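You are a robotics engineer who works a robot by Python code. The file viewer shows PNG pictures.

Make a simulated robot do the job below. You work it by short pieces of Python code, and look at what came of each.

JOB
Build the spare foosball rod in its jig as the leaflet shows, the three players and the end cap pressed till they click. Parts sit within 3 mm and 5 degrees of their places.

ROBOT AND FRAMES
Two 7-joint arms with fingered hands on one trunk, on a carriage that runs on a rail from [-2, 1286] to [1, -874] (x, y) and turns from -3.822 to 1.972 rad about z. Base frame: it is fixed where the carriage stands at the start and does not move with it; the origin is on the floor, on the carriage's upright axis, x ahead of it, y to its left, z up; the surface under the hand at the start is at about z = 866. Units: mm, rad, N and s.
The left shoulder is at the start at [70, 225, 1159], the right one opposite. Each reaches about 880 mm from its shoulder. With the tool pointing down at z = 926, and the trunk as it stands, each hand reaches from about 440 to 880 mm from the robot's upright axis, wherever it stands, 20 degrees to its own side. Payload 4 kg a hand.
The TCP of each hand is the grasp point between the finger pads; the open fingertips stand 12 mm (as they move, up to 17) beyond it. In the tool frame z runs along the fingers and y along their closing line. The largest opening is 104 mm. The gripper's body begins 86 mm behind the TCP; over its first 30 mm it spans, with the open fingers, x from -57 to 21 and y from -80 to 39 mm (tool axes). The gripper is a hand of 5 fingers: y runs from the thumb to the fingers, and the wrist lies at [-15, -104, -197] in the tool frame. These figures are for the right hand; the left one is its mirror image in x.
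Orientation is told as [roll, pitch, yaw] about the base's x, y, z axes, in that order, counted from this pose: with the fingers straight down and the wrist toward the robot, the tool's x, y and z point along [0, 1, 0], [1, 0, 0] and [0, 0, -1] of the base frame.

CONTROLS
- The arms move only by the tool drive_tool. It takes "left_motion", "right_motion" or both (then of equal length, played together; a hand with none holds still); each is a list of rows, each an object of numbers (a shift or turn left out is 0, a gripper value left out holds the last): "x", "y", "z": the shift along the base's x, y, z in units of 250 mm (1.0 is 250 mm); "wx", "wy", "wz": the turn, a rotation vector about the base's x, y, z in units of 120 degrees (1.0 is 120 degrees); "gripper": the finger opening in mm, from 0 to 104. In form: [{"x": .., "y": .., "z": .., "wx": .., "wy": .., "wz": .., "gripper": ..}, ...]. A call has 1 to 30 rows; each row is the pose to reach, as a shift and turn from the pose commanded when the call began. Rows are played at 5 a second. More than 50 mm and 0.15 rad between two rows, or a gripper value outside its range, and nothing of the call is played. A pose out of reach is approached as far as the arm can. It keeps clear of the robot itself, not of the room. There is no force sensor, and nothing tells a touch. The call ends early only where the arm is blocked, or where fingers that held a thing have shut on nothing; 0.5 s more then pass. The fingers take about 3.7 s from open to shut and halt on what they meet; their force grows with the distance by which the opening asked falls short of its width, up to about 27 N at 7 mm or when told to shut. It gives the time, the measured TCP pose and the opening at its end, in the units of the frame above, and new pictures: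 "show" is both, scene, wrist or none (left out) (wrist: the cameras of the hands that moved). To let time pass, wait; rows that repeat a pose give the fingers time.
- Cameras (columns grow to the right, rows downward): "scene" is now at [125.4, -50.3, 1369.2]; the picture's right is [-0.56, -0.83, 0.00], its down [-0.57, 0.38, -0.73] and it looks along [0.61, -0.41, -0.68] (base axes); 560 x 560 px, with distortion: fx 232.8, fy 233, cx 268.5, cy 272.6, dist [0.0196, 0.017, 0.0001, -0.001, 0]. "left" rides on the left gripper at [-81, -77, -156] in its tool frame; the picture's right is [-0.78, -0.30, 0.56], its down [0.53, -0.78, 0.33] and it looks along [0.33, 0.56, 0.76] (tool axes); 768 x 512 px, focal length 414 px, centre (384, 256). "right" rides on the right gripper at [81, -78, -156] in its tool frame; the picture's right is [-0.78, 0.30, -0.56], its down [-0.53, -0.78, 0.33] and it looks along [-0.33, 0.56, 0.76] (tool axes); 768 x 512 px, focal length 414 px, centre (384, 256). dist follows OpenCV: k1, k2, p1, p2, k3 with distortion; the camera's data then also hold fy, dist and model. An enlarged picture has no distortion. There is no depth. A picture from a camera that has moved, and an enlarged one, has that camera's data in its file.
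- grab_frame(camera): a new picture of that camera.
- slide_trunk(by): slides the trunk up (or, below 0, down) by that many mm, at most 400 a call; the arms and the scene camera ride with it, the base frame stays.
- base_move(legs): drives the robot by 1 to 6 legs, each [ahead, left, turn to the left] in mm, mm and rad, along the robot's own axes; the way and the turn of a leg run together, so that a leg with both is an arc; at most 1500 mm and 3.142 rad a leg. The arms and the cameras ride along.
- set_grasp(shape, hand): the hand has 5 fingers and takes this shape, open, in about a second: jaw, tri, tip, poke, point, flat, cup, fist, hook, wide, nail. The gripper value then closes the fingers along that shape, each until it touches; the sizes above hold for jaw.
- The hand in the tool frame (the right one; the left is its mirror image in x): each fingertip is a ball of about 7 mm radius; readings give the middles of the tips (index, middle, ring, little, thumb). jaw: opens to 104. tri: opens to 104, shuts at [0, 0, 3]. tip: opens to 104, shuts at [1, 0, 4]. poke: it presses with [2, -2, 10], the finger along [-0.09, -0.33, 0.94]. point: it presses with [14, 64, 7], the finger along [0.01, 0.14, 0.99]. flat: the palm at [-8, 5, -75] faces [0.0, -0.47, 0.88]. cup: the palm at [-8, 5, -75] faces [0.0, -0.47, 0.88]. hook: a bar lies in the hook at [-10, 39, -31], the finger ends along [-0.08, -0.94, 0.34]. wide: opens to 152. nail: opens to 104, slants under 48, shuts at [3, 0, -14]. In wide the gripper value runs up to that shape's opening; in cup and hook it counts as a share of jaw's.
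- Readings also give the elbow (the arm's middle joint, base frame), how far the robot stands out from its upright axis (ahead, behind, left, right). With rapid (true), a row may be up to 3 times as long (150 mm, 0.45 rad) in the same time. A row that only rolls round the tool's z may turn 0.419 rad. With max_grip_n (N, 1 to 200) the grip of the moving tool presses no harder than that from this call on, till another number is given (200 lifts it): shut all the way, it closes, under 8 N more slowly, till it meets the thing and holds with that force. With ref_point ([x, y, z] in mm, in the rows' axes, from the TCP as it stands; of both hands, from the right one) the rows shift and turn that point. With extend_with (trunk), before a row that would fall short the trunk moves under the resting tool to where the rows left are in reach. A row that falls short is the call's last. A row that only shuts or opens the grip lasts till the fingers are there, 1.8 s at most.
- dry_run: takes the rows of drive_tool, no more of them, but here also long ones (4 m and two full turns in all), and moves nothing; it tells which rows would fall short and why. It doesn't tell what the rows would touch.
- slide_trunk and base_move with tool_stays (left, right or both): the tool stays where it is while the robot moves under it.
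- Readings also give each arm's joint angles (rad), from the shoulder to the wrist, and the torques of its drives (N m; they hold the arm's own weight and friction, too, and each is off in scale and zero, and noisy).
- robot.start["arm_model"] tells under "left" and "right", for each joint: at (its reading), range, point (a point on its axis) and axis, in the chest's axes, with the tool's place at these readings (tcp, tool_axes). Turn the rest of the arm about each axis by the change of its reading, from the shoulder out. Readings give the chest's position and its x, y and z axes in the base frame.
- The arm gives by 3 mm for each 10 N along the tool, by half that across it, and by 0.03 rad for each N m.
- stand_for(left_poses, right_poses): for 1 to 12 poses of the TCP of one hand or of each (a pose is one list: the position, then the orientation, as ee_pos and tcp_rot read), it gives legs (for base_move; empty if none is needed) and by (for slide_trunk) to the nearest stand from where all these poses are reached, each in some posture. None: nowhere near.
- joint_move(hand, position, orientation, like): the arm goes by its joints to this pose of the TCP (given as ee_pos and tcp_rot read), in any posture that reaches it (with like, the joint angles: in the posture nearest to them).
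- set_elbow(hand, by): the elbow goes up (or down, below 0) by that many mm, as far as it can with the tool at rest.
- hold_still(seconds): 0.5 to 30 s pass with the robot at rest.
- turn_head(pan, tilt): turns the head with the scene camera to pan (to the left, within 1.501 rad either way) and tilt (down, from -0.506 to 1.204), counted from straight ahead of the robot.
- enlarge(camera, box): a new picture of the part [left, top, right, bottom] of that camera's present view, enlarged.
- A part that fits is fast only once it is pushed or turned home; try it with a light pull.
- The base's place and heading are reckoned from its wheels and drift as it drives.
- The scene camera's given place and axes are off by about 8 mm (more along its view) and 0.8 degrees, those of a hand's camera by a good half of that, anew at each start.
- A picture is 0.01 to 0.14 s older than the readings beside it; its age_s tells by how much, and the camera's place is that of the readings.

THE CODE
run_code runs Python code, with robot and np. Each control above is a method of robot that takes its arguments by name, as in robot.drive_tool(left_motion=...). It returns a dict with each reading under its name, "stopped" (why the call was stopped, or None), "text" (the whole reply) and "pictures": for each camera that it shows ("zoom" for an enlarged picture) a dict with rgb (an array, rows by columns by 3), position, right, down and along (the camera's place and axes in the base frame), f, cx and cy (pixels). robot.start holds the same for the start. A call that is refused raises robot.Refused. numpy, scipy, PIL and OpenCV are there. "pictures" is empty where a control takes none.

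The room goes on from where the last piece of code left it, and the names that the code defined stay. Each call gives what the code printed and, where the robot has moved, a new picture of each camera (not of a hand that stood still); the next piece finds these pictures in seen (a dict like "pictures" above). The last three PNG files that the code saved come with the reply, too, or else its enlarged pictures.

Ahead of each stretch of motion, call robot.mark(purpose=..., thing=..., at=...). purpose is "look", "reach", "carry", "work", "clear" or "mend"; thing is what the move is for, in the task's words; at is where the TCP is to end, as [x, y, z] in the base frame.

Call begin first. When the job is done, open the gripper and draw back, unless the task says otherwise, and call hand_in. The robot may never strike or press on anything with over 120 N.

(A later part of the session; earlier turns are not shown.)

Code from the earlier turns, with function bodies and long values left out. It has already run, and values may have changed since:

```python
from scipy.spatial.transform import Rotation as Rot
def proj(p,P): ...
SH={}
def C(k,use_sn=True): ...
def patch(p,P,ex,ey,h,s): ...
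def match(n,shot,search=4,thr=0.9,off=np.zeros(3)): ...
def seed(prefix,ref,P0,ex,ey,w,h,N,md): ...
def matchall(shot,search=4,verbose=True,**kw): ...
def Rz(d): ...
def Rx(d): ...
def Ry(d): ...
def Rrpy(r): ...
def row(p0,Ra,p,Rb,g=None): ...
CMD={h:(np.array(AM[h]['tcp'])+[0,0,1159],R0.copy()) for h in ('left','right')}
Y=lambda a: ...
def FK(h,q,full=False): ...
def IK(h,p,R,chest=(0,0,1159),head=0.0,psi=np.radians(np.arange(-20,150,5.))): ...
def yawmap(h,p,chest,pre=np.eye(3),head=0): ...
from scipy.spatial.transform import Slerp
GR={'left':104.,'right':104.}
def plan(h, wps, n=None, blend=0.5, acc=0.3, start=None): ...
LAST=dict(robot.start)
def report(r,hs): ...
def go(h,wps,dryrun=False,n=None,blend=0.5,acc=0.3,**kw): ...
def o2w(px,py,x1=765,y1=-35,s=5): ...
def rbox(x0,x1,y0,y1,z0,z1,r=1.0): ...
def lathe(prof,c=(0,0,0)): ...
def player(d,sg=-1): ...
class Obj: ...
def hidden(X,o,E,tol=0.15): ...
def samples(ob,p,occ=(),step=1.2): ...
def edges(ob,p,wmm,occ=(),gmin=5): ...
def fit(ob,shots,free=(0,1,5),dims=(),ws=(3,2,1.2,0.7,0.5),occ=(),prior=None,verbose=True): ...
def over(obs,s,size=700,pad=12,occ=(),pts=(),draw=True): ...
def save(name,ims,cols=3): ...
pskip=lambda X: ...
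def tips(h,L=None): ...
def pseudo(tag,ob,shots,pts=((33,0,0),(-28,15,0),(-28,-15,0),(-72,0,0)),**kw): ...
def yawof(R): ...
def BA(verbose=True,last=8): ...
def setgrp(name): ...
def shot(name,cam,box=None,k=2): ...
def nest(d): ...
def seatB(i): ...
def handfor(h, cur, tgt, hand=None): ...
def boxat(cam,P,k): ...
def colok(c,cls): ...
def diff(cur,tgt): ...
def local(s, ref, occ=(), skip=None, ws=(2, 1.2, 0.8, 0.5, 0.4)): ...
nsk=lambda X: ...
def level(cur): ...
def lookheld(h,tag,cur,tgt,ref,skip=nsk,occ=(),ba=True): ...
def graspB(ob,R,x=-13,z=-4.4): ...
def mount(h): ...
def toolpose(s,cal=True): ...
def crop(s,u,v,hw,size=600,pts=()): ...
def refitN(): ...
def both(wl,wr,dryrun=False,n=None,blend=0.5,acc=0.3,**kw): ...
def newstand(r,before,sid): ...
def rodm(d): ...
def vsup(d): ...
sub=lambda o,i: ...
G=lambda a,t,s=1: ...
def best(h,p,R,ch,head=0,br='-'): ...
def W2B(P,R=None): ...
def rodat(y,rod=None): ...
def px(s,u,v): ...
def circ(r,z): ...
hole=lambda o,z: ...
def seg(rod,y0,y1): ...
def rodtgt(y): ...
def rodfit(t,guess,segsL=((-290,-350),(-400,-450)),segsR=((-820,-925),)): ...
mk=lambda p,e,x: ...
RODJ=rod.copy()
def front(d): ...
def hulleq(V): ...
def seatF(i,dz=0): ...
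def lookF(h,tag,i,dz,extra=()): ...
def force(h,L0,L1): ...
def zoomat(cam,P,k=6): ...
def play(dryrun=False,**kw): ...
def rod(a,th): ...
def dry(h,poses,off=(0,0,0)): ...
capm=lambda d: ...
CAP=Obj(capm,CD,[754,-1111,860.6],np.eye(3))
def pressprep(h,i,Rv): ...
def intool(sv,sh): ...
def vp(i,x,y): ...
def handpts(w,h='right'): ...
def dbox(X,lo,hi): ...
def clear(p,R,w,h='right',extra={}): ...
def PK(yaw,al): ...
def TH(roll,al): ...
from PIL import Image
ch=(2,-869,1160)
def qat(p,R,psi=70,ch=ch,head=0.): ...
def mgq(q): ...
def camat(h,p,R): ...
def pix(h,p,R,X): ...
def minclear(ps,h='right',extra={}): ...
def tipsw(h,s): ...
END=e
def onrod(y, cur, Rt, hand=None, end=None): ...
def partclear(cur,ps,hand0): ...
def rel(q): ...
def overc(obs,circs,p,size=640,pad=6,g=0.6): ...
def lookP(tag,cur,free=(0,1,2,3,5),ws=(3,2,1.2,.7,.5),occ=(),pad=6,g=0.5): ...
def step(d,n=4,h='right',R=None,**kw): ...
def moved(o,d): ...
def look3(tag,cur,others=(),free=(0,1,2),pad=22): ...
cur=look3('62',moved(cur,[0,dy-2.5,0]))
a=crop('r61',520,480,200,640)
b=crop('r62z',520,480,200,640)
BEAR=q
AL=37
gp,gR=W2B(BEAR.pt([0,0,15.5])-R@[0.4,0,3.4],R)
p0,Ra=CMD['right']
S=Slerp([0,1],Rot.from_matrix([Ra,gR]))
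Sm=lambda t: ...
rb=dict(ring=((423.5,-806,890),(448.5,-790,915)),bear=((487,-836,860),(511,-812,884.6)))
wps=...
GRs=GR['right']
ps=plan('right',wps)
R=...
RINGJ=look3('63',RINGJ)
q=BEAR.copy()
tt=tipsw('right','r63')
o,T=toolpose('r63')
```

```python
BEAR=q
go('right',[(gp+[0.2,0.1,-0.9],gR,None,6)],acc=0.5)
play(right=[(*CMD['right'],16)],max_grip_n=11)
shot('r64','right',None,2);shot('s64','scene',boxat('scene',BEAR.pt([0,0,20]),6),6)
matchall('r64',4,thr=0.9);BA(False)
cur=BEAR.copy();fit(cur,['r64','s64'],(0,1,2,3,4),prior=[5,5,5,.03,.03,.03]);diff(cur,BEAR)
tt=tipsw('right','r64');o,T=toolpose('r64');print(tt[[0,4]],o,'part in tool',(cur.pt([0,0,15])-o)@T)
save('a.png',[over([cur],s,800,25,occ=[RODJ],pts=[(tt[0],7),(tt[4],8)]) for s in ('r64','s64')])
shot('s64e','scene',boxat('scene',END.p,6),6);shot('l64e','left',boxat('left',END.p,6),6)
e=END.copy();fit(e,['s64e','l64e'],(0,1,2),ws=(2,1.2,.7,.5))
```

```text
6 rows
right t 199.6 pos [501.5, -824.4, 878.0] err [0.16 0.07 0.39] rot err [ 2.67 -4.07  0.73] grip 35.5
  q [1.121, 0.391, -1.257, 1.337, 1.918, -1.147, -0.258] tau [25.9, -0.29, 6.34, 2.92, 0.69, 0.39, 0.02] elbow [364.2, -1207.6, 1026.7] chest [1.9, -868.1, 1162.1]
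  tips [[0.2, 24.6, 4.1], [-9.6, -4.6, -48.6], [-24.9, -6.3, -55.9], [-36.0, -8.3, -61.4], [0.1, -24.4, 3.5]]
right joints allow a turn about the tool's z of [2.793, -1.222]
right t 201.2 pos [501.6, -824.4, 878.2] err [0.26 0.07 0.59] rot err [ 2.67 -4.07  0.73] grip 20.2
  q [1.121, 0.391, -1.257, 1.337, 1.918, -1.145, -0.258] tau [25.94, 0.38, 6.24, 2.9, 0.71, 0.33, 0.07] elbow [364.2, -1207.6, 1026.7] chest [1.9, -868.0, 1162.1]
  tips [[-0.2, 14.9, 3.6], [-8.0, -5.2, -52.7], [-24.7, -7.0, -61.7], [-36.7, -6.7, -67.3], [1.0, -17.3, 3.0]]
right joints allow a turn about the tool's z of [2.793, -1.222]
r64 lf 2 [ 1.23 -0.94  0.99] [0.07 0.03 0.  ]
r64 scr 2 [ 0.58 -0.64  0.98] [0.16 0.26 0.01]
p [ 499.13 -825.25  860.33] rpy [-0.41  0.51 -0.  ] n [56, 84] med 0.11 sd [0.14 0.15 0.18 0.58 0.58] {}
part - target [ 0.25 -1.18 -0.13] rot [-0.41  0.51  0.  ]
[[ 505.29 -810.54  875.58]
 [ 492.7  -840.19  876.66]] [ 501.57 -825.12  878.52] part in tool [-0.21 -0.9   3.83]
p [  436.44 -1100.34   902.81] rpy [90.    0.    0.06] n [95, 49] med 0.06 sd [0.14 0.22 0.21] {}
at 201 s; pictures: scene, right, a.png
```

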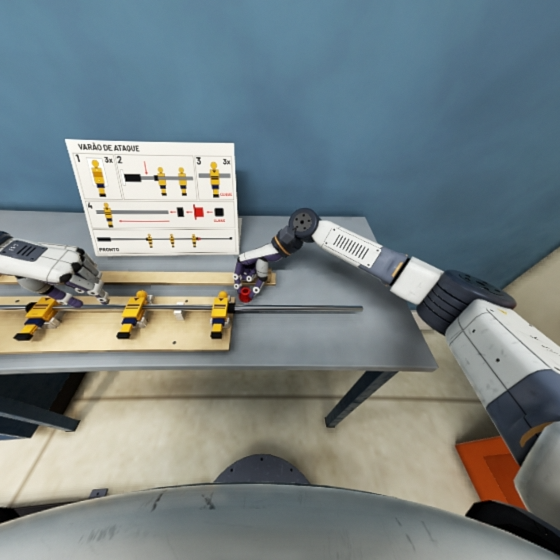

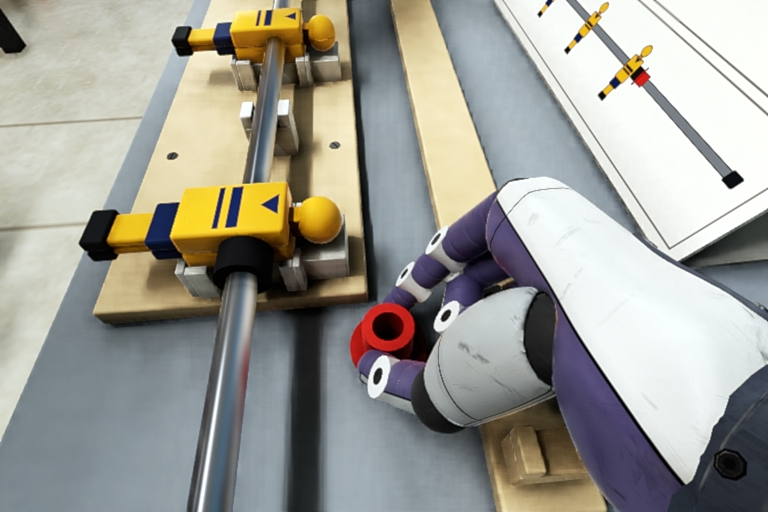

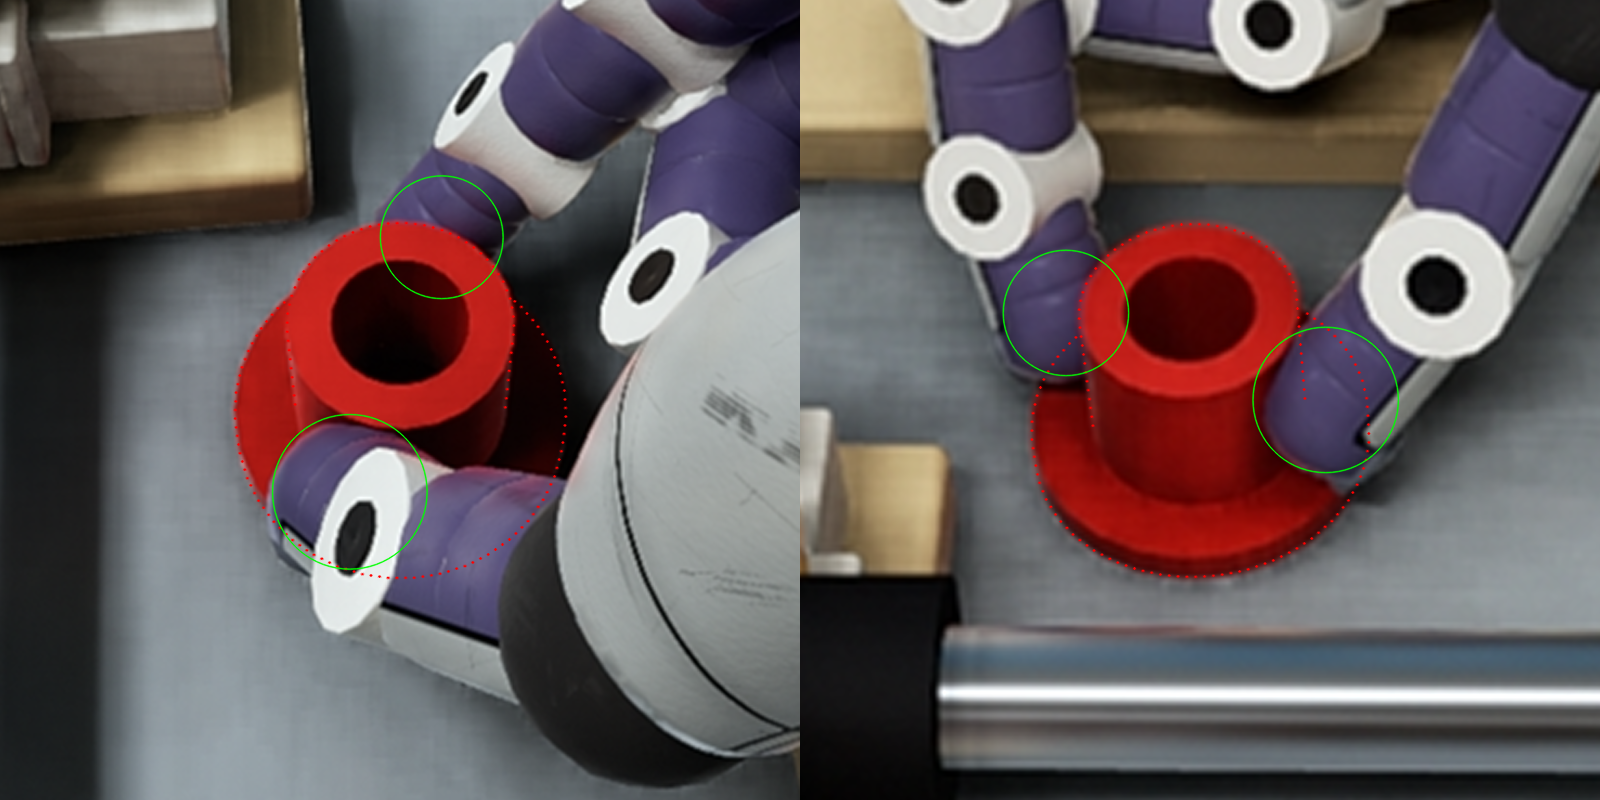

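```python
cur.R=np.eye(3);cur.p=cur.p+[0.1,0.1,0]
tgt=onrod(END.p[1]-7,cur,TH(0,AL));tp_,tR=handfor('right',cur,tgt);tp_=tp_+[0.8,0,-0.6];print(tp_)
p0,Ra=CMD['right'];S=Slerp([0,1],Rot.from_matrix([Ra,tR]));Sm=lambda t:S(t).as_matrix()
wps=[(p0+[0,-2,42],Ra,None,13),(np.array([490,-935,952.]),Sm(0.25),None),(np.array([463,-1112,947.]),Sm(0.72),None),(tp_+[2,-14,11],Sm(0.97),None),(tp_,tR,None,8)]
ps=plan('right',wps);pc=partclear(cur,ps,CMD['right']);mc=minclear([(p,R,22) for p,R,g in ps[2:]],'right');print(pc,mc)
d=go('right',wps,True);print(d)
if d.startswith('every') and min(pc)>6.5 and min(mc.values())>6:
    robot.mark(purpose='carry',thing='red bearing',at=[436.,-824.,905.])
    go('right',wps)
    cur,pp=lookP('65',tgt,g=0.7)
```

```text
[  436.21 -1124.67   903.82]
[47.1, 45.6, 42.3, 38.3, 37.3, 36.8, 37.1, 38.4, 40.0, 38.8, 36.7, 34.4, 32.1, 29.8, 27.5, 25.2, 21.5, 13.7, 9.5, 13.6, 18.5, 16.5, 14.0, 12.0, 11.1] {'table': 23.6, 'post': 14.4, 'board': 18.1, 'rod': 13.7}
25 rows
every row is in reach
right fingertips at the last pose, as now bent (base frame): [[421.0, -1122.0, 902.0], [441.0, -1162.0, 942.0], [444.0, -1158.0, 961.0], [444.0, -1156.0, 973.0], [454.0, -1123.0, 901.0]]
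25 rows
right t 206.5 pos [436.8, -1125.1, 904.9] err [ 0.59 -0.43  1.08] rot err [-4.03  2.49  1.05] grip 20.2
  q [0.775, 0.925, -0.742, 1.457, 2.166, -1.997, -2.857] tau [18.28, 8.92, 5.57, 2.94, 0.85, -0.06, 0.15] elbow [234.3, -1356.5, 1015.2] chest [2.0, -868.0, 1162.3]
  tips [[-0.2, 14.9, 3.6], [-7.8, -2.9, -58.8], [-25.9, -4.9, -65.6], [-36.4, -5.0, -69.9], [1.0, -17.3, 3.0]]
right joints allow a turn about the tool's z of [4.538, -0.175]
local s65 [ 0.6   0.59 -0.36] 95
local l65 [ 0.15  0.2  -0.31] 47
p [  435.2  -1108.53   902.08] rpy [-88.99 -68.02 179.24] n [81, 90] med 0.06 sd [0.09 0.11 0.1  0.45 0.4 ] {}
lead face off [-0.88 -0.   -0.66] rear off [-0.83 -0.   -0.51] gap 7.82 axis [-0.38 -0.    0.12]
local r65 [0.54 0.32 0.17] 11
at 207 s; pictures: scene, right, a.png
```

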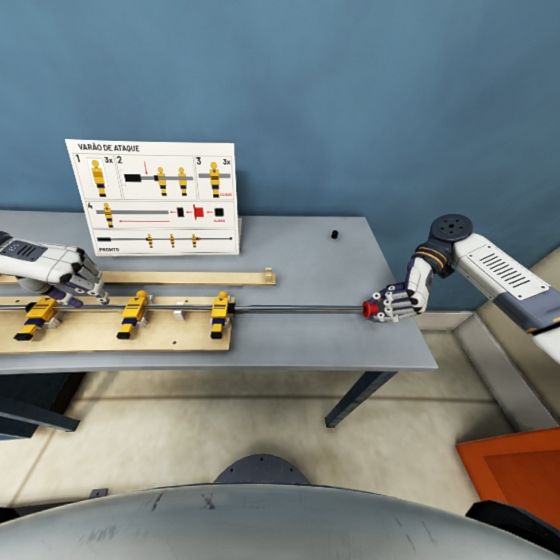

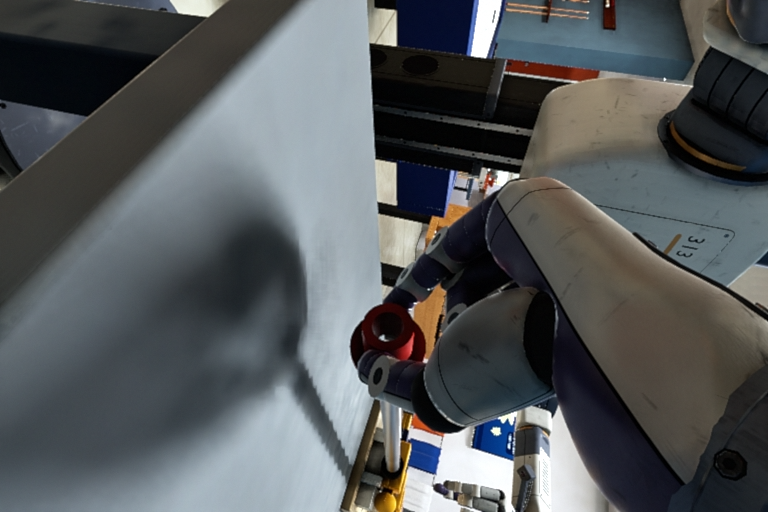

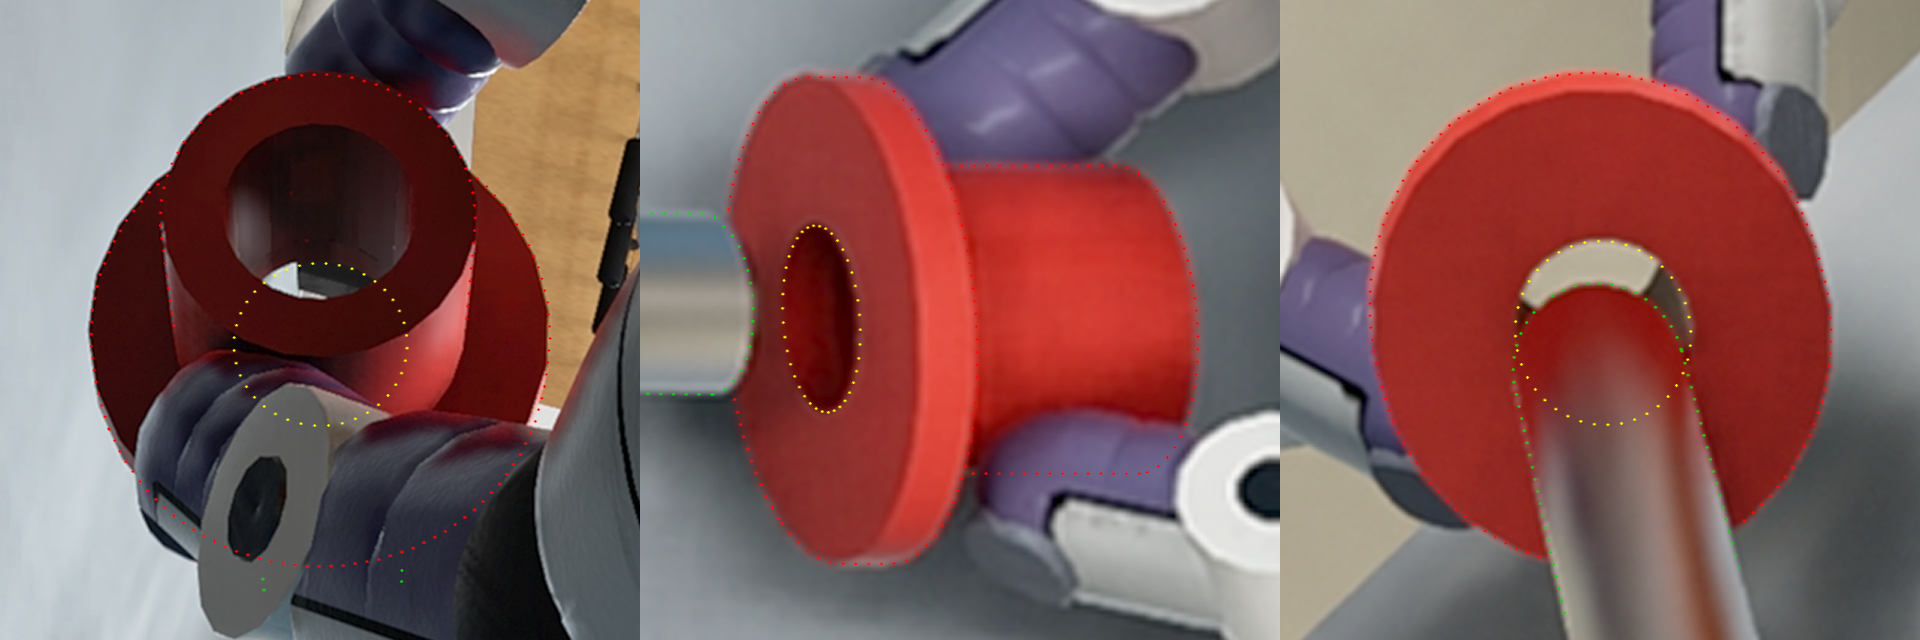

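```python
p0,Ra=CMD['right']
play(right=[(p0+d,Ra,16) for d in ([0.25,0.8,0.35],[0.5,2.3,0.75],[0.6,4.2,0.95],[0.6,5.3,0.95])])
cur,pp=lookP('66',moved(cur,[0.8,5.3,0.7]),g=0.7)
```

```text
right t 207.7 pos [437.6, -1119.9, 905.7] err [ 0.79 -0.53  0.93] rot err [-4.03  4.49  1.05] grip 20.2
  q [0.777, 0.916, -0.742, 1.466, 2.166, -1.99, -2.843] tau [18.27, 8.39, 5.59, 3.1, 0.83, -0.06, 0.09] elbow [234.3, -1353.9, 1016.7] chest [1.9, -868.0, 1162.3]
  tips [[-0.2, 14.9, 3.6], [-7.8, -2.9, -58.8], [-25.9, -4.9, -65.6], [-36.4, -5.0, -69.9], [1.0, -17.3, 3.0]]
right joints allow a turn about the tool's z of [4.363, -0.175]
local s66 [ 0.57  0.5  -0.3 ] 95
local l66 [ 0.2   0.19 -0.35] 50
p [  435.7  -1102.95   903.4 ] rpy [-88.92 -68.02 179.09] n [78, 89] med 0.06 sd [0.09 0.11 0.1  0.46 0.39] {}
lead face off [-0.37 -0.    0.66] rear off [-0.36 -0.    0.83] gap 2.23 axis [-0.4  -0.    0.03]
local r66 [1.54 0.59 0.01] 15
at 208 s; pictures: scene, right, a.png
```

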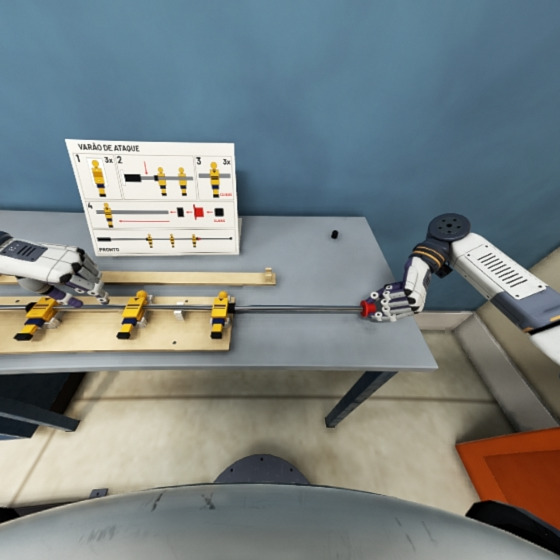

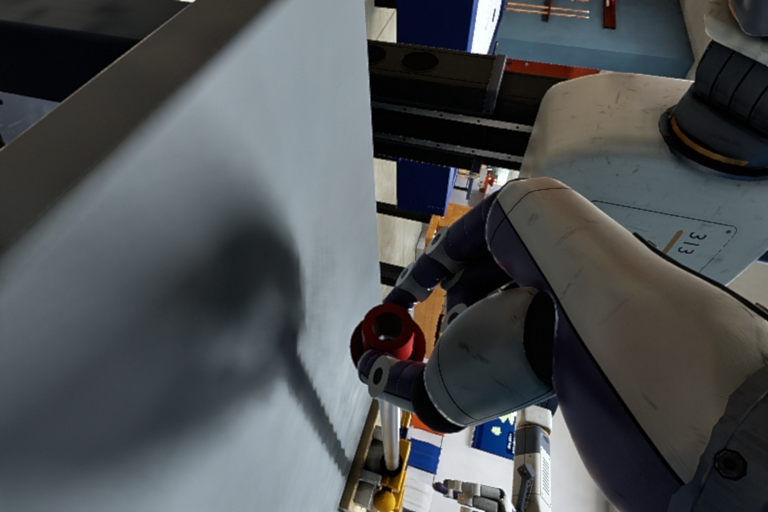

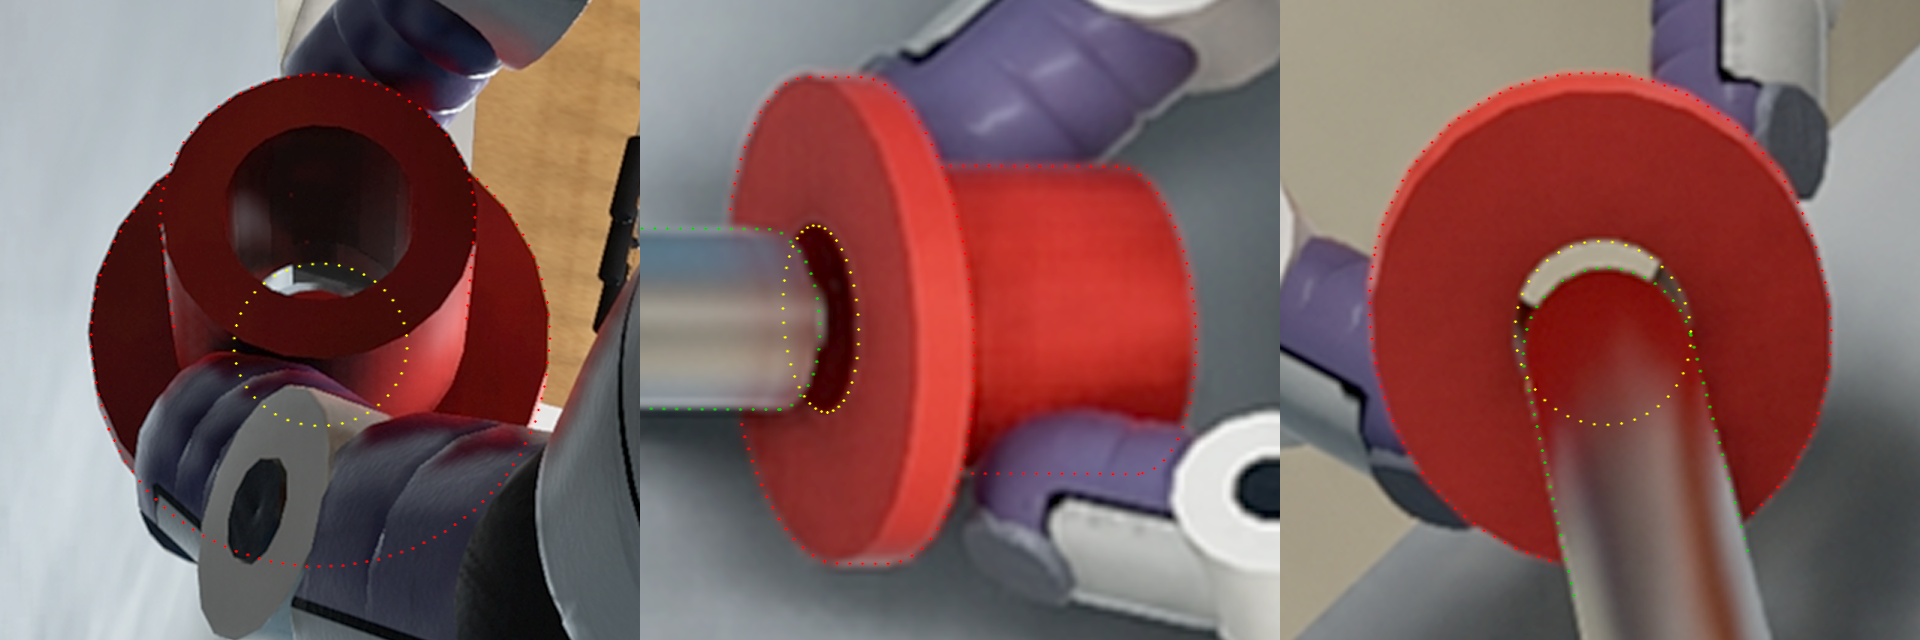

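```python
p0,Ra=CMD['right'];L0=dict(LAST)
play(right=[(p0+d,Ra,16) for d in ([0.25,0.4,-0.5],[0.35,1.1,-0.7],[0.35,2.3,-0.7],[0.35,3.8,-0.7],[0.35,5.2,-0.7])])
print(force('right',L0,LAST))
cur,pp=lookP('67',moved(cur,[0.35,5.2,-0.7]),g=0.7)
```

```text
right t 209.1 pos [438.4, -1114.3, 903.4] err [ 1.24 -0.13 -0.67] rot err [-4.03  4.49  0.05] grip 20.0
  q [0.777, 0.908, -0.742, 1.47, 2.162, -1.983, -2.834] tau [19.21, 8.08, 5.75, 3.14, 0.89, -0.04, 0.14] elbow [235.5, -1353.9, 1013.6] chest [1.9, -868.1, 1162.3]
  tips [[-0.2, 14.9, 3.6], [-7.8, -2.9, -58.8], [-24.8, -3.9, -66.4], [-36.5, -4.7, -71.6], [0.1, -17.9, 3.3]]
right joints allow a turn about the tool's z of [2.967, -0.175]
[-0.28  0.18 -0.59]
local s67 [ 0.43  0.   -0.07] 76
local l67 [-0.04 -0.    0.09] 27
p [  436.43 -1097.16   902.37] rpy [ -89.85  -68.02 -179.27] n [81, 89] med 0.06 sd [0.09 0.11 0.1  0.44 0.37] {}
lead face off [ 0.37  0.   -0.37] rear off [ 0.71  0.   -0.35] gap -3.55 axis [-0.06 -0.    0.81]
local r67 [ 1.54  0.76 -0.53] 14
at 209 s; pictures: scene, right, a.png
```

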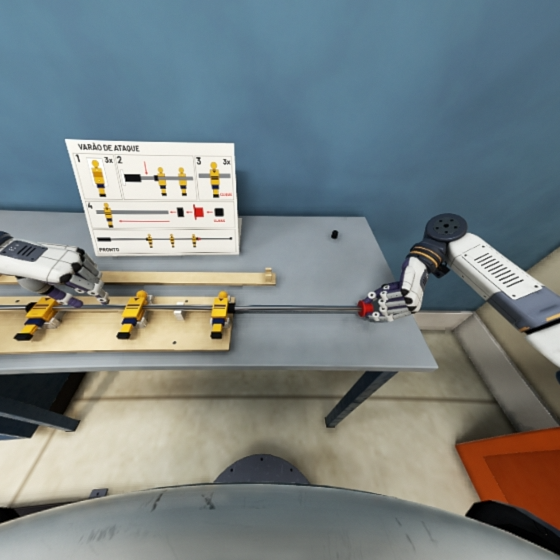

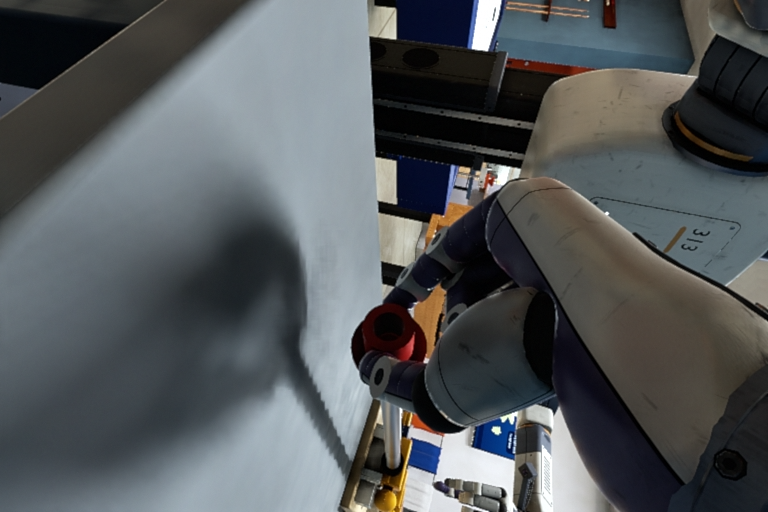

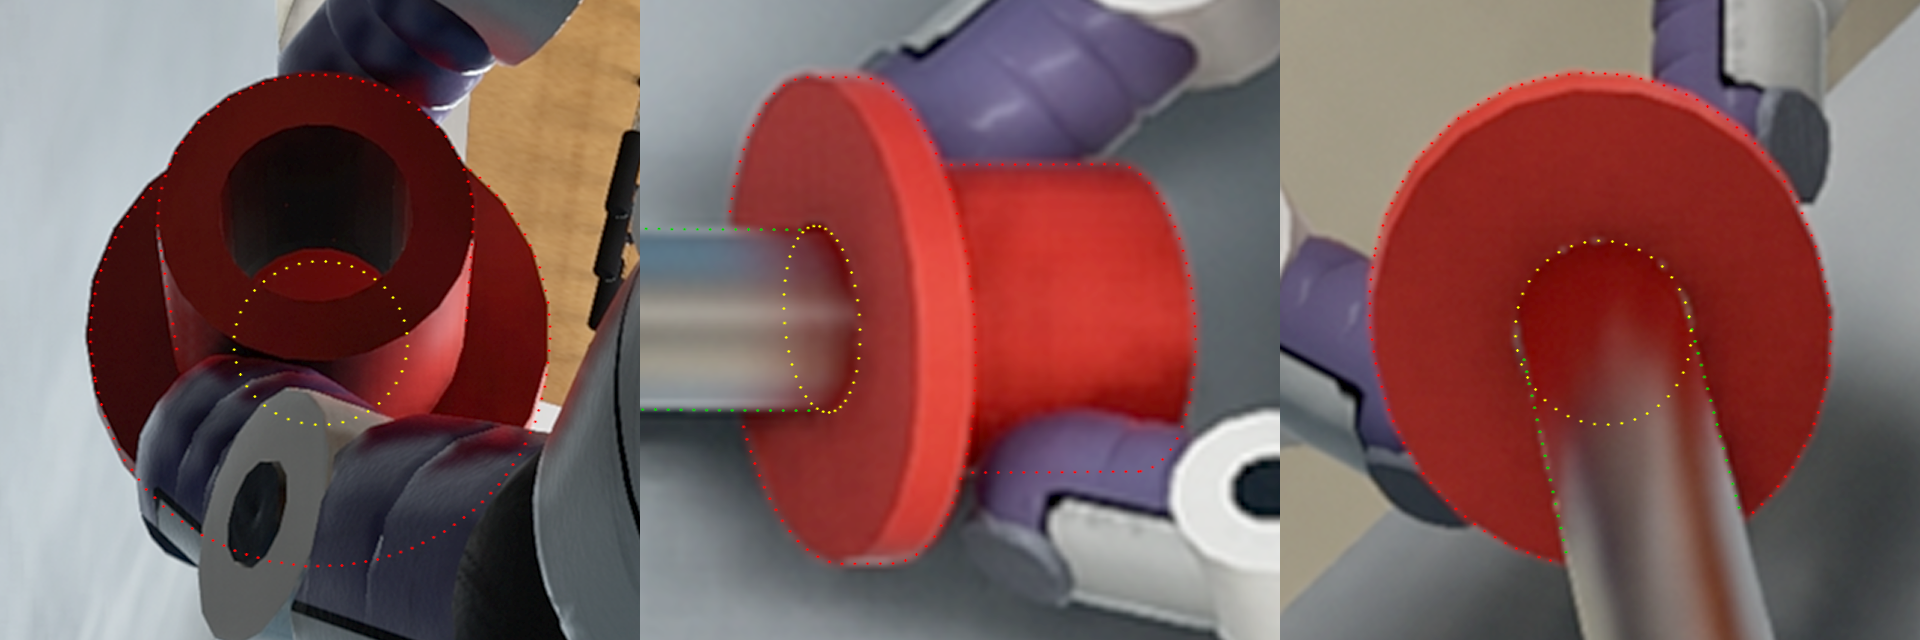

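```python
p0,Ra=CMD['right'];L0=dict(LAST)
dy=-805.4-cur.p[1]-3.2
robot.mark(purpose='carry',thing='red bearing',at=(p0+[0.6,dy,0.3]).tolist())
go('right',[(p0+[-0.4,20,0.4],Ra,None,4.5),(p0+[-0.3,50,0.4],Ra,None,12),(p0+[0.5,dy-20,0.3],Ra,None,26),(p0+[0.6,dy,0.3],Ra,None,10)],blend=0.6,acc=0.4)
print(force('right',L0,LAST))
c=onrod(-806.5,cur,Ra);c.p[[0,2]]=[436.2,902.2]
cur=look3('68',c,[RINGJ],pad=18)
```

```text
20 rows
right t 213.4 pos [438.5, -825.8, 905.4] err [ 0.74 -0.2   1.03] rot err [0.96 6.5  3.04] grip 19.4
  q [0.873, 0.367, -0.92, 1.534, 1.957, -1.614, -2.438] tau [22.73, 0.01, 5.55, 3.99, 0.86, 0.53, 0.13] elbow [324.4, -1201.7, 965.8] chest [1.7, -868.1, 1162.6]
  tips [[0.4, 16.3, 3.6], [-7.8, -2.9, -58.8], [-24.8, -3.9, -66.4], [-36.5, -4.7, -71.6], [-0.1, -17.8, 2.2]]
right joints allow a turn about the tool's z of [2.094, -0.873]
[ 0.41 -5.68  0.68]
local s68 [ 0.93 -0.34 -0.45] 311
local l68 [-0.3  -0.05  0.54] 255
p [ 436.64 -808.34  902.26] rpy [ -90.    -68.02 -179.94] n [51, 49] med 0.09 sd [0.11 0.09 0.11] {}
gap to player face 18.96
at 213 s; pictures: scene, right, a.png
```

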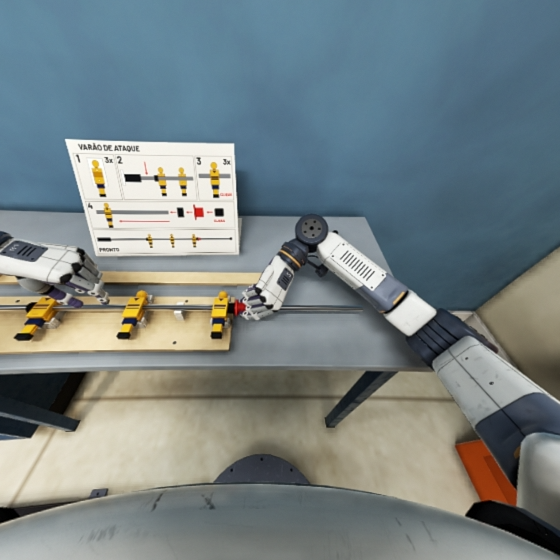

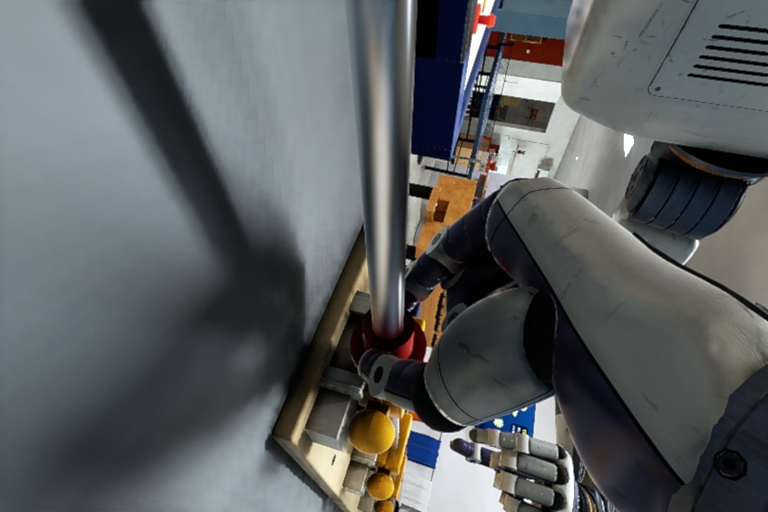

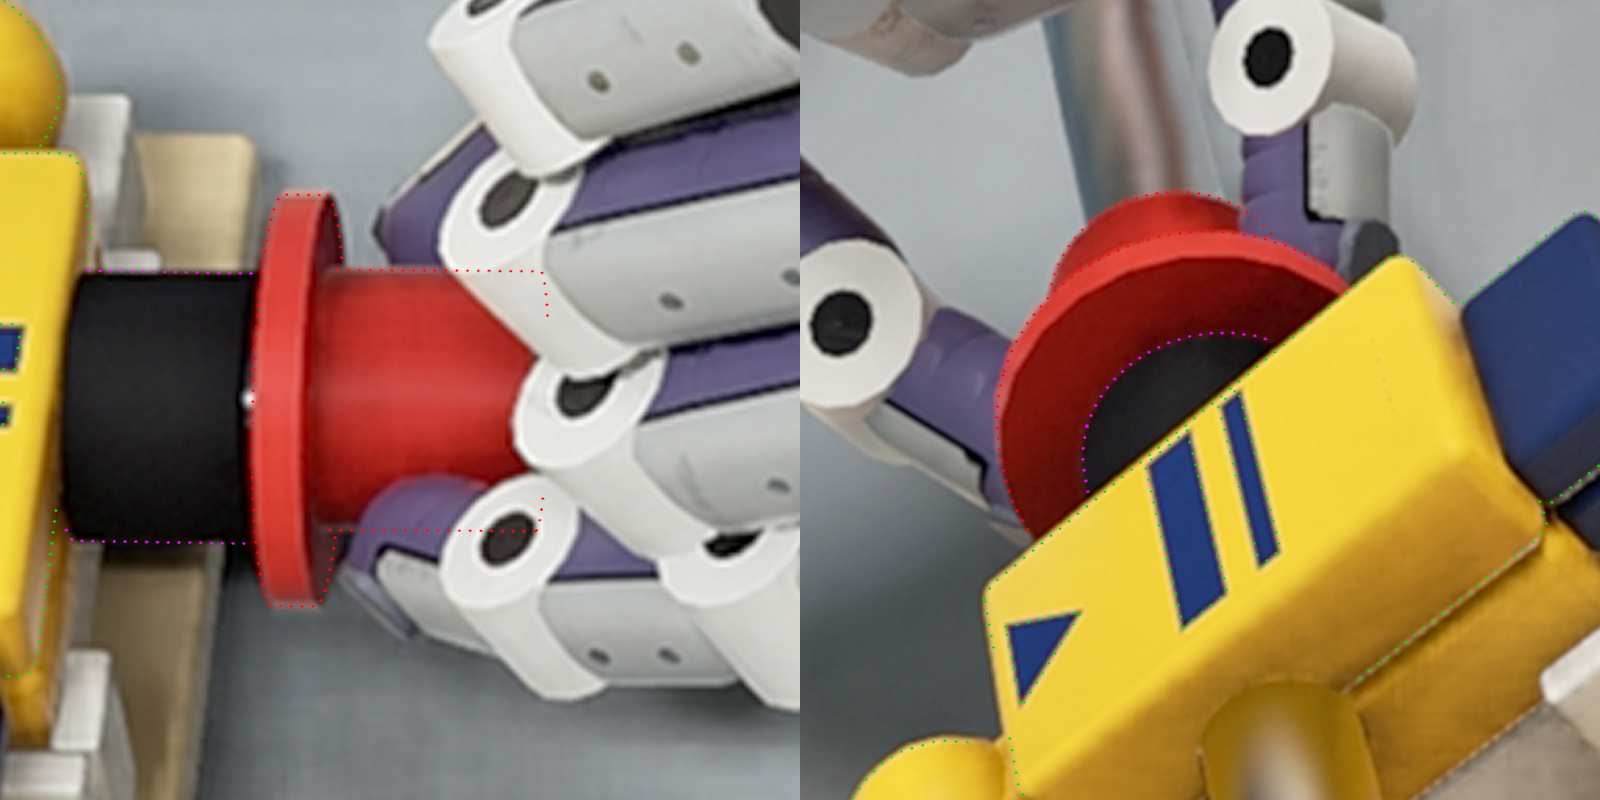

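```python
L0=dict(LAST)
step([0,3.3,0],3)
print(force('right',L0,LAST))
cur=look3('69',moved(cur,[0,2.8,0]),[RINGJ],pad=18)
shot('s69c','scene',boxat('scene',CAP.pt([0,0,12]),6),6)
q=CAP.copy();fit(q,['s69c'],(0,1));
print([(s,proj(C(s),CAP.pt([0,0,12])).round(),round(float((CAP.p-C(s)['position'])@C(s)['along']/C(s)['f']),2)) for s in SH if (proj(C(s),CAP.p)>0).all() and (proj(C(s),CAP.p)<SH[s]['rgb'].shape[1::-1]).all()])
save('b.png',[(255*(over([q],s,600,10)/255.)**0.5).astype(np.uint8) for s in ('s69c','l53')])
```

```text
right t 214.3 pos [438.8, -823.4, 905.5] err [ 1.04 -1.1   1.13] rot err [0.96 6.5  3.04] grip 19.3
  q [0.874, 0.36, -0.922, 1.531, 1.953, -1.613, -2.436] tau [22.9, -0.08, 5.66, 3.96, 0.93, 0.62, 0.1] elbow [326.9, -1196.7, 962.1] chest [1.7, -868.2, 1162.6]
  tips [[0.4, 16.3, 3.6], [-7.8, -2.9, -58.8], [-24.8, -3.9, -66.4], [-36.5, -4.7, -71.6], [-0.1, -17.8, 2.2]]
right joints allow a turn about the tool's z of [2.094, -0.873]
[-0.16 -0.29 -0.36]
local s69 [ 0.9  -0.17 -0.45] 318
local l69 [-0.16  0.02  0.5 ] 253
p [ 436.68 -805.7   902.27] rpy [ -90.    -68.02 -179.94] n [51, 46] med 0.09 sd [0.12 0.09 0.11] {}
gap to player face 16.32
p [  750.44 -1104.98   859.78] rpy [0. 0. 0.] n [31] med 0.07 sd [0.24 0.15] {}
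[('s0', array([1669.,  378.]), 0.82), ('r0', array([1851., 1081.]), 0.73), ('s1b', array([261., 138.]), 0.83), ('s16', array([1329.,  342.]), 0.77), ('s19', array([2445.,  566.]), 0.56), ('r19', array([1156.,  450.]), 0.46), ('r20', array([1235.,  426.]), 0.43), ('r21', array([1228.,  250.]), 0.51), ('s21b', array([487., 210.]), 0.56), ('r22', array([1269.,  235.]), 0.49), ('s23', array([1712.,  176.]), 0.56), ('r33', array([656., 362.]), 0.33), ('s33', array([1712.,  175.]), 0.56), ('r34', array([297., -23.]), 0.3), ('r35', array([296., -23.]), 0.29), ('s35', array([466., 211.]), 0.56), ('s43', array([164., 401.]), 1.1), ('s44', array([1698.,  177.]), 0.56), ('s45', array([1967.,  592.]), 0.56), ('r45', array([1413.,  667.]), 0.43), ('l49', array([258., 136.]), 0.89), ('l50', array([256., 124.]), 0.88), ('l51', array([286., 130.]), 0.89), ('l52', array([277., 120.]), 0.88), ('l53', array([270., 141.]), 0.89), ('l54', array([251., 129.]), 0.88), ('r55', array([1414.,  666.]), 0.43), ('l56', array([430., 377.]), 0.93), ('s69c', array([284., 283.]), 0.56)]
at 214 s; pictures: scene, a.png, b.png
```

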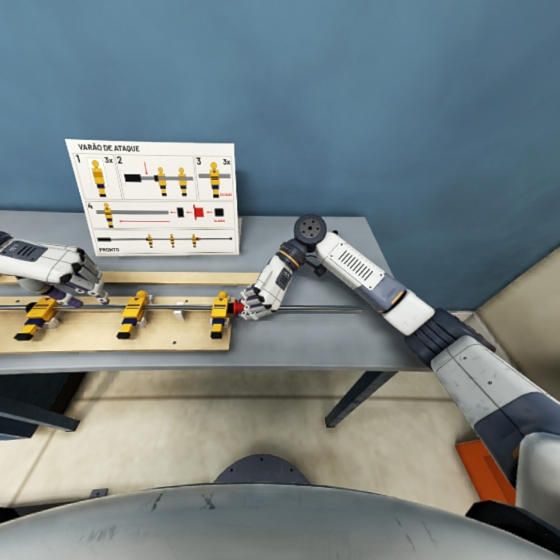

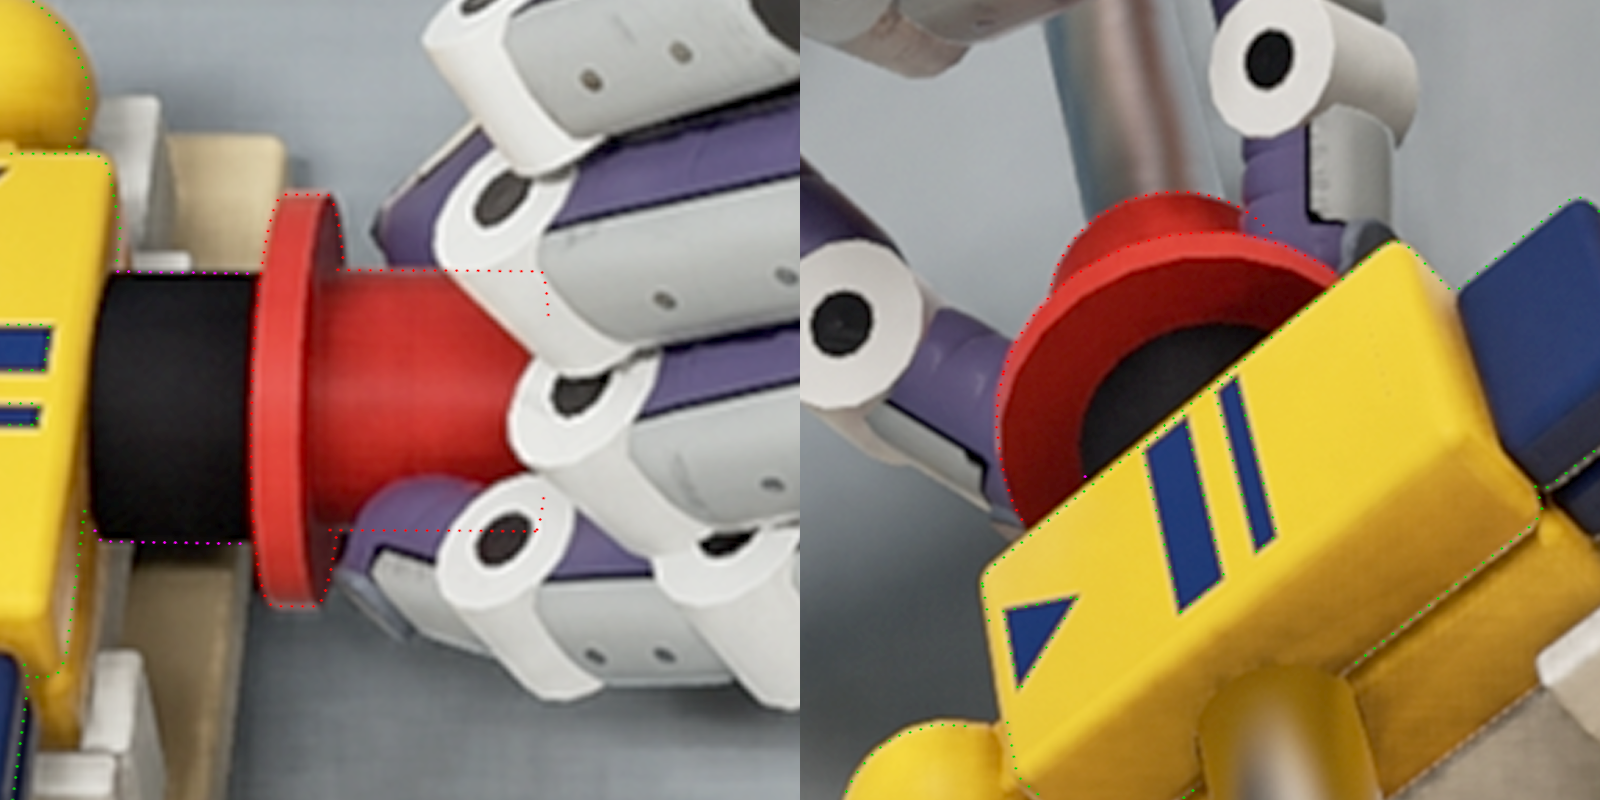

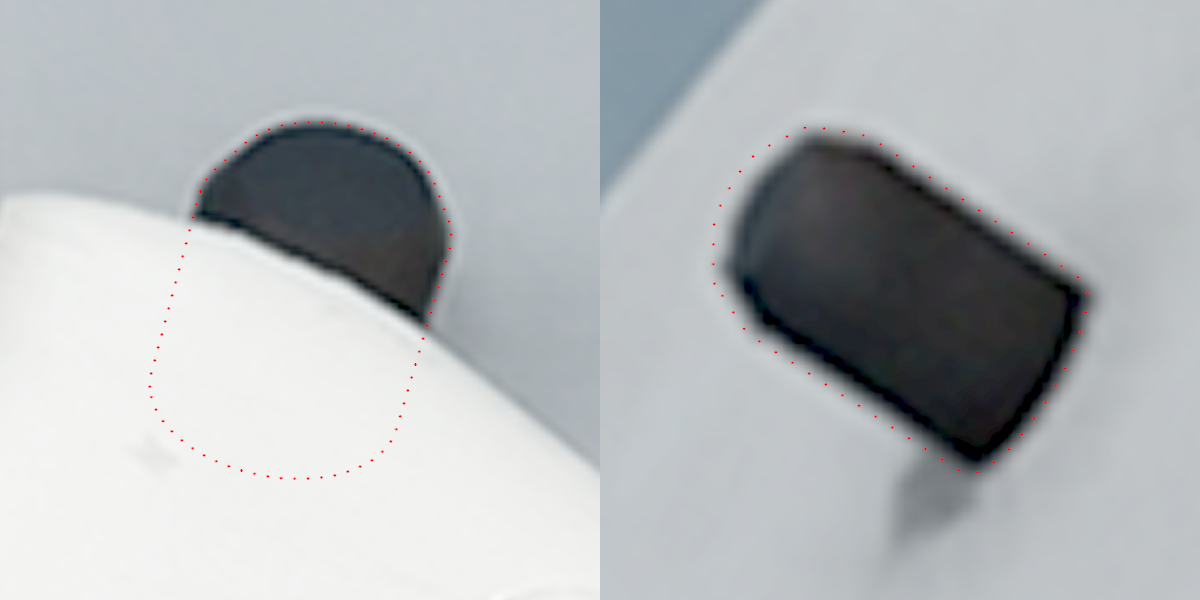

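```python
BEARJ=cur
fit(CAP,['r33','s33','r20','r19','s45'],(0,1,2),dims=('R','h','c'))
save('a.png',[(255*(over([CAP],s,500,6)/255.)**0.5).astype(np.uint8) for s in ('r33','r20','s45')])
q0=np.array(LAST['right_joint angles'])
TC=lambda roll,al:Ry(roll)@Rx(90)@PK(0,al)
for al in (20,10,0,-10,-15,-20,-30):
    print('al',al)
    for roll in (0,15,30,45,60,120,135,150,165,180):
        Rt=TC(roll,al);o=''
        for y in (-1125,-1095):
            p=np.array([436,y,902.5])-Rt@[0,0,3.4];c=clear(p,Rt,20);q=qat(p,Rt,60)
            o+=' %s'%best('right',p,Rt,ch)
        if c.get('table',25)>3: print('   roll',roll,'table',c.get('table'),o,q.round(2))
    for yaw in (0,20,40,60,80):
        R=PK(yaw,al);p=CAP.pt([0,0,13])-R@[0,0,3.4]
        if IK('right',p,R,np.array(ch,float)): print('   yaw',yaw,best('right',p,R,ch),qat(p,R,60).round(2))
```

```text
p [  750.4  -1104.59   859.44] rpy [0. 0. 0.] n [69, 50, 50, 0, 73] med 0.04 sd [0.07 0.07 0.13] {'R': 10.28, 'h': 24.9, 'c': 6.16}
al 20
   roll 120 table 5.8   0.64/80  0.59/85 [ 0.16  1.07 -0.22  1.92  1.9  -1.42  2.57]
   roll 135 table 13.5   0.52/85  0.50/90 [ 0.36  1.05 -0.38  1.81  2.   -1.58  2.74]
   roll 150 table 22.5   0.40/90  0.35/95 [ 0.51  1.   -0.52  1.67  2.1  -1.72  2.91]
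   roll 165 table 15.1   0.27/95  0.25/95 [ 0.62  0.94 -0.63  1.53  2.21 -1.85  3.07]
   yaw 0  1.02/70 [ 1.1   0.59 -0.96  1.05  1.16 -0.94  0.41]
   yaw 20  0.71/20 [ 1.21  0.51 -1.    0.74  1.56 -1.02 -0.23]
al 10
   roll 135 table 8.7   0.49/80  0.54/80 [ 0.43  1.01 -0.46  1.67  2.1  -1.67  2.56]
   roll 150 table 9.7   0.37/85  0.40/80 [ 0.54  0.96 -0.57  1.55  2.19 -1.79  2.74]
   yaw 0  1.03/85 [ 1.12  0.56 -0.96  1.1   0.95 -1.03  0.48]
   yaw 20  0.87/50 [ 1.18  0.53 -0.99  0.9   1.31 -1.01 -0.09]
   yaw 40  0.50/10 [ 1.29  0.4  -1.04  0.53  1.62 -1.14 -0.7 ]
al 0
   yaw 0  0.99/90 [ 1.13  0.51 -0.97  1.12  0.76 -1.13  0.5 ]
   yaw 20  0.99/80 [ 1.15  0.53 -0.98  1.03  1.06 -1.04  0.01]
   yaw 40  0.79/40 [ 1.21  0.49 -1.    0.83  1.39 -1.06 -0.54]
   yaw 60  0.38/10 [ 1.33  0.34 -1.05  0.41  1.66 -1.23 -1.14]
al -10
   yaw 0  0.93/90 [ 1.13  0.45 -0.98  1.12  0.58 -1.23  0.5 ]
   yaw 20  0.99/85 [ 1.12  0.51 -0.97  1.12  0.83 -1.08  0.09]
   yaw 40  0.99/80 [ 1.15  0.53 -0.98  1.02  1.15 -1.02 -0.42]
   yaw 60  0.78/45 [ 1.22  0.49 -1.    0.82  1.48 -1.09 -0.97]
   yaw 80  0.34/10 [ 1.34  0.33 -1.05  0.38  1.71 -1.29 -1.56]
al -15
   roll 0 table 3.7   0.59/10  0.53/10 [-0.36  0.95  0.07  1.99  2.18 -0.63  0.05]
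   yaw 0  0.89/90 [ 1.13  0.41 -0.99  1.11  0.5  -1.27  0.49]
   yaw 20  0.98/90 [ 1.11  0.5  -0.97  1.16  0.72 -1.11  0.12]
   yaw 40  1.02/85 [ 1.12  0.54 -0.97  1.1   1.03 -1.01 -0.37]
   yaw 60  0.91/59 [ 1.17  0.53 -0.98  0.94  1.38 -1.03 -0.92]
   yaw 80  0.61/25 [ 1.26  0.44 -1.02  0.64  1.66 -1.2  -1.47]
al -20
   roll 0 table 8.8   0.54/10  0.48/10 [-0.36  0.96  0.09  2.03  2.03 -0.62  0.17]
   roll 15 table 6.3   0.54/20  0.48/10 [-0.27  1.01  0.07  2.03  1.85 -0.77  0.58]
   roll 30 table 5.6   0.58/35  0.52/25 [-0.14  1.04 -0.    2.    1.8  -0.95  0.88]
   roll 45 table 4.8   0.64/50  0.58/40 [ 0.03  1.06 -0.12  1.93  1.81 -1.13  1.1 ]
   roll 60 table 3.5   0.73/70  0.67/59 [ 0.21  1.06 -0.27  1.84  1.86 -1.31  1.29]
   yaw 0  0.86/95 [ 1.13  0.38 -0.99  1.1   0.41 -1.31  0.48]
   yaw 20  0.97/90 [ 1.09  0.48 -0.97  1.19  0.61 -1.14  0.13]
   yaw 40  1.03/85 [ 1.09  0.55 -0.96  1.17  0.91 -1.   -0.32]
   yaw 60  1.02/75 [ 1.13  0.56 -0.97  1.05  1.28 -0.98 -0.87]
   yaw 80  0.77/45 [ 1.21  0.51 -1.    0.81  1.61 -1.12 -1.43]
al -30
   roll 0 table 19.5   0.46/10  0.40/10 [-0.35  1.    0.13  2.11  1.72 -0.66  0.4 ]
   roll 15 table 16.6   0.49/20  0.43/14 [-0.2   1.05  0.05  2.08  1.66 -0.86  0.71]
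   roll 30 table 14.9   0.56/40  0.50/35 [ 0.    1.07 -0.09  2.01  1.69 -1.06  0.92]
   roll 45 table 10.7   0.66/59  0.60/55 [ 0.21  1.07 -0.26  1.91  1.75 -1.26  1.09]
   roll 60 table 7.7   0.76/80  0.73/75 [ 0.4   1.04 -0.42  1.79  1.82 -1.44  1.23]
   yaw 0  0.78/100 [ 1.12  0.31 -1.01  1.07  0.25 -1.38  0.44]
   yaw 20  0.93/90 [ 1.06  0.45 -0.98  1.23  0.4  -1.19  0.15]
   yaw 40  1.04/85 [ 1.03  0.55 -0.95  1.28  0.66 -1.   -0.24]
   yaw 60  1.09/85 [ 1.04  0.6  -0.94  1.22  1.07 -0.89 -0.78]
   yaw 80  1.01/65 [ 1.1   0.6  -0.95  1.04  1.51 -0.96 -1.4 ]
at 214 s; pictures: a.png
```

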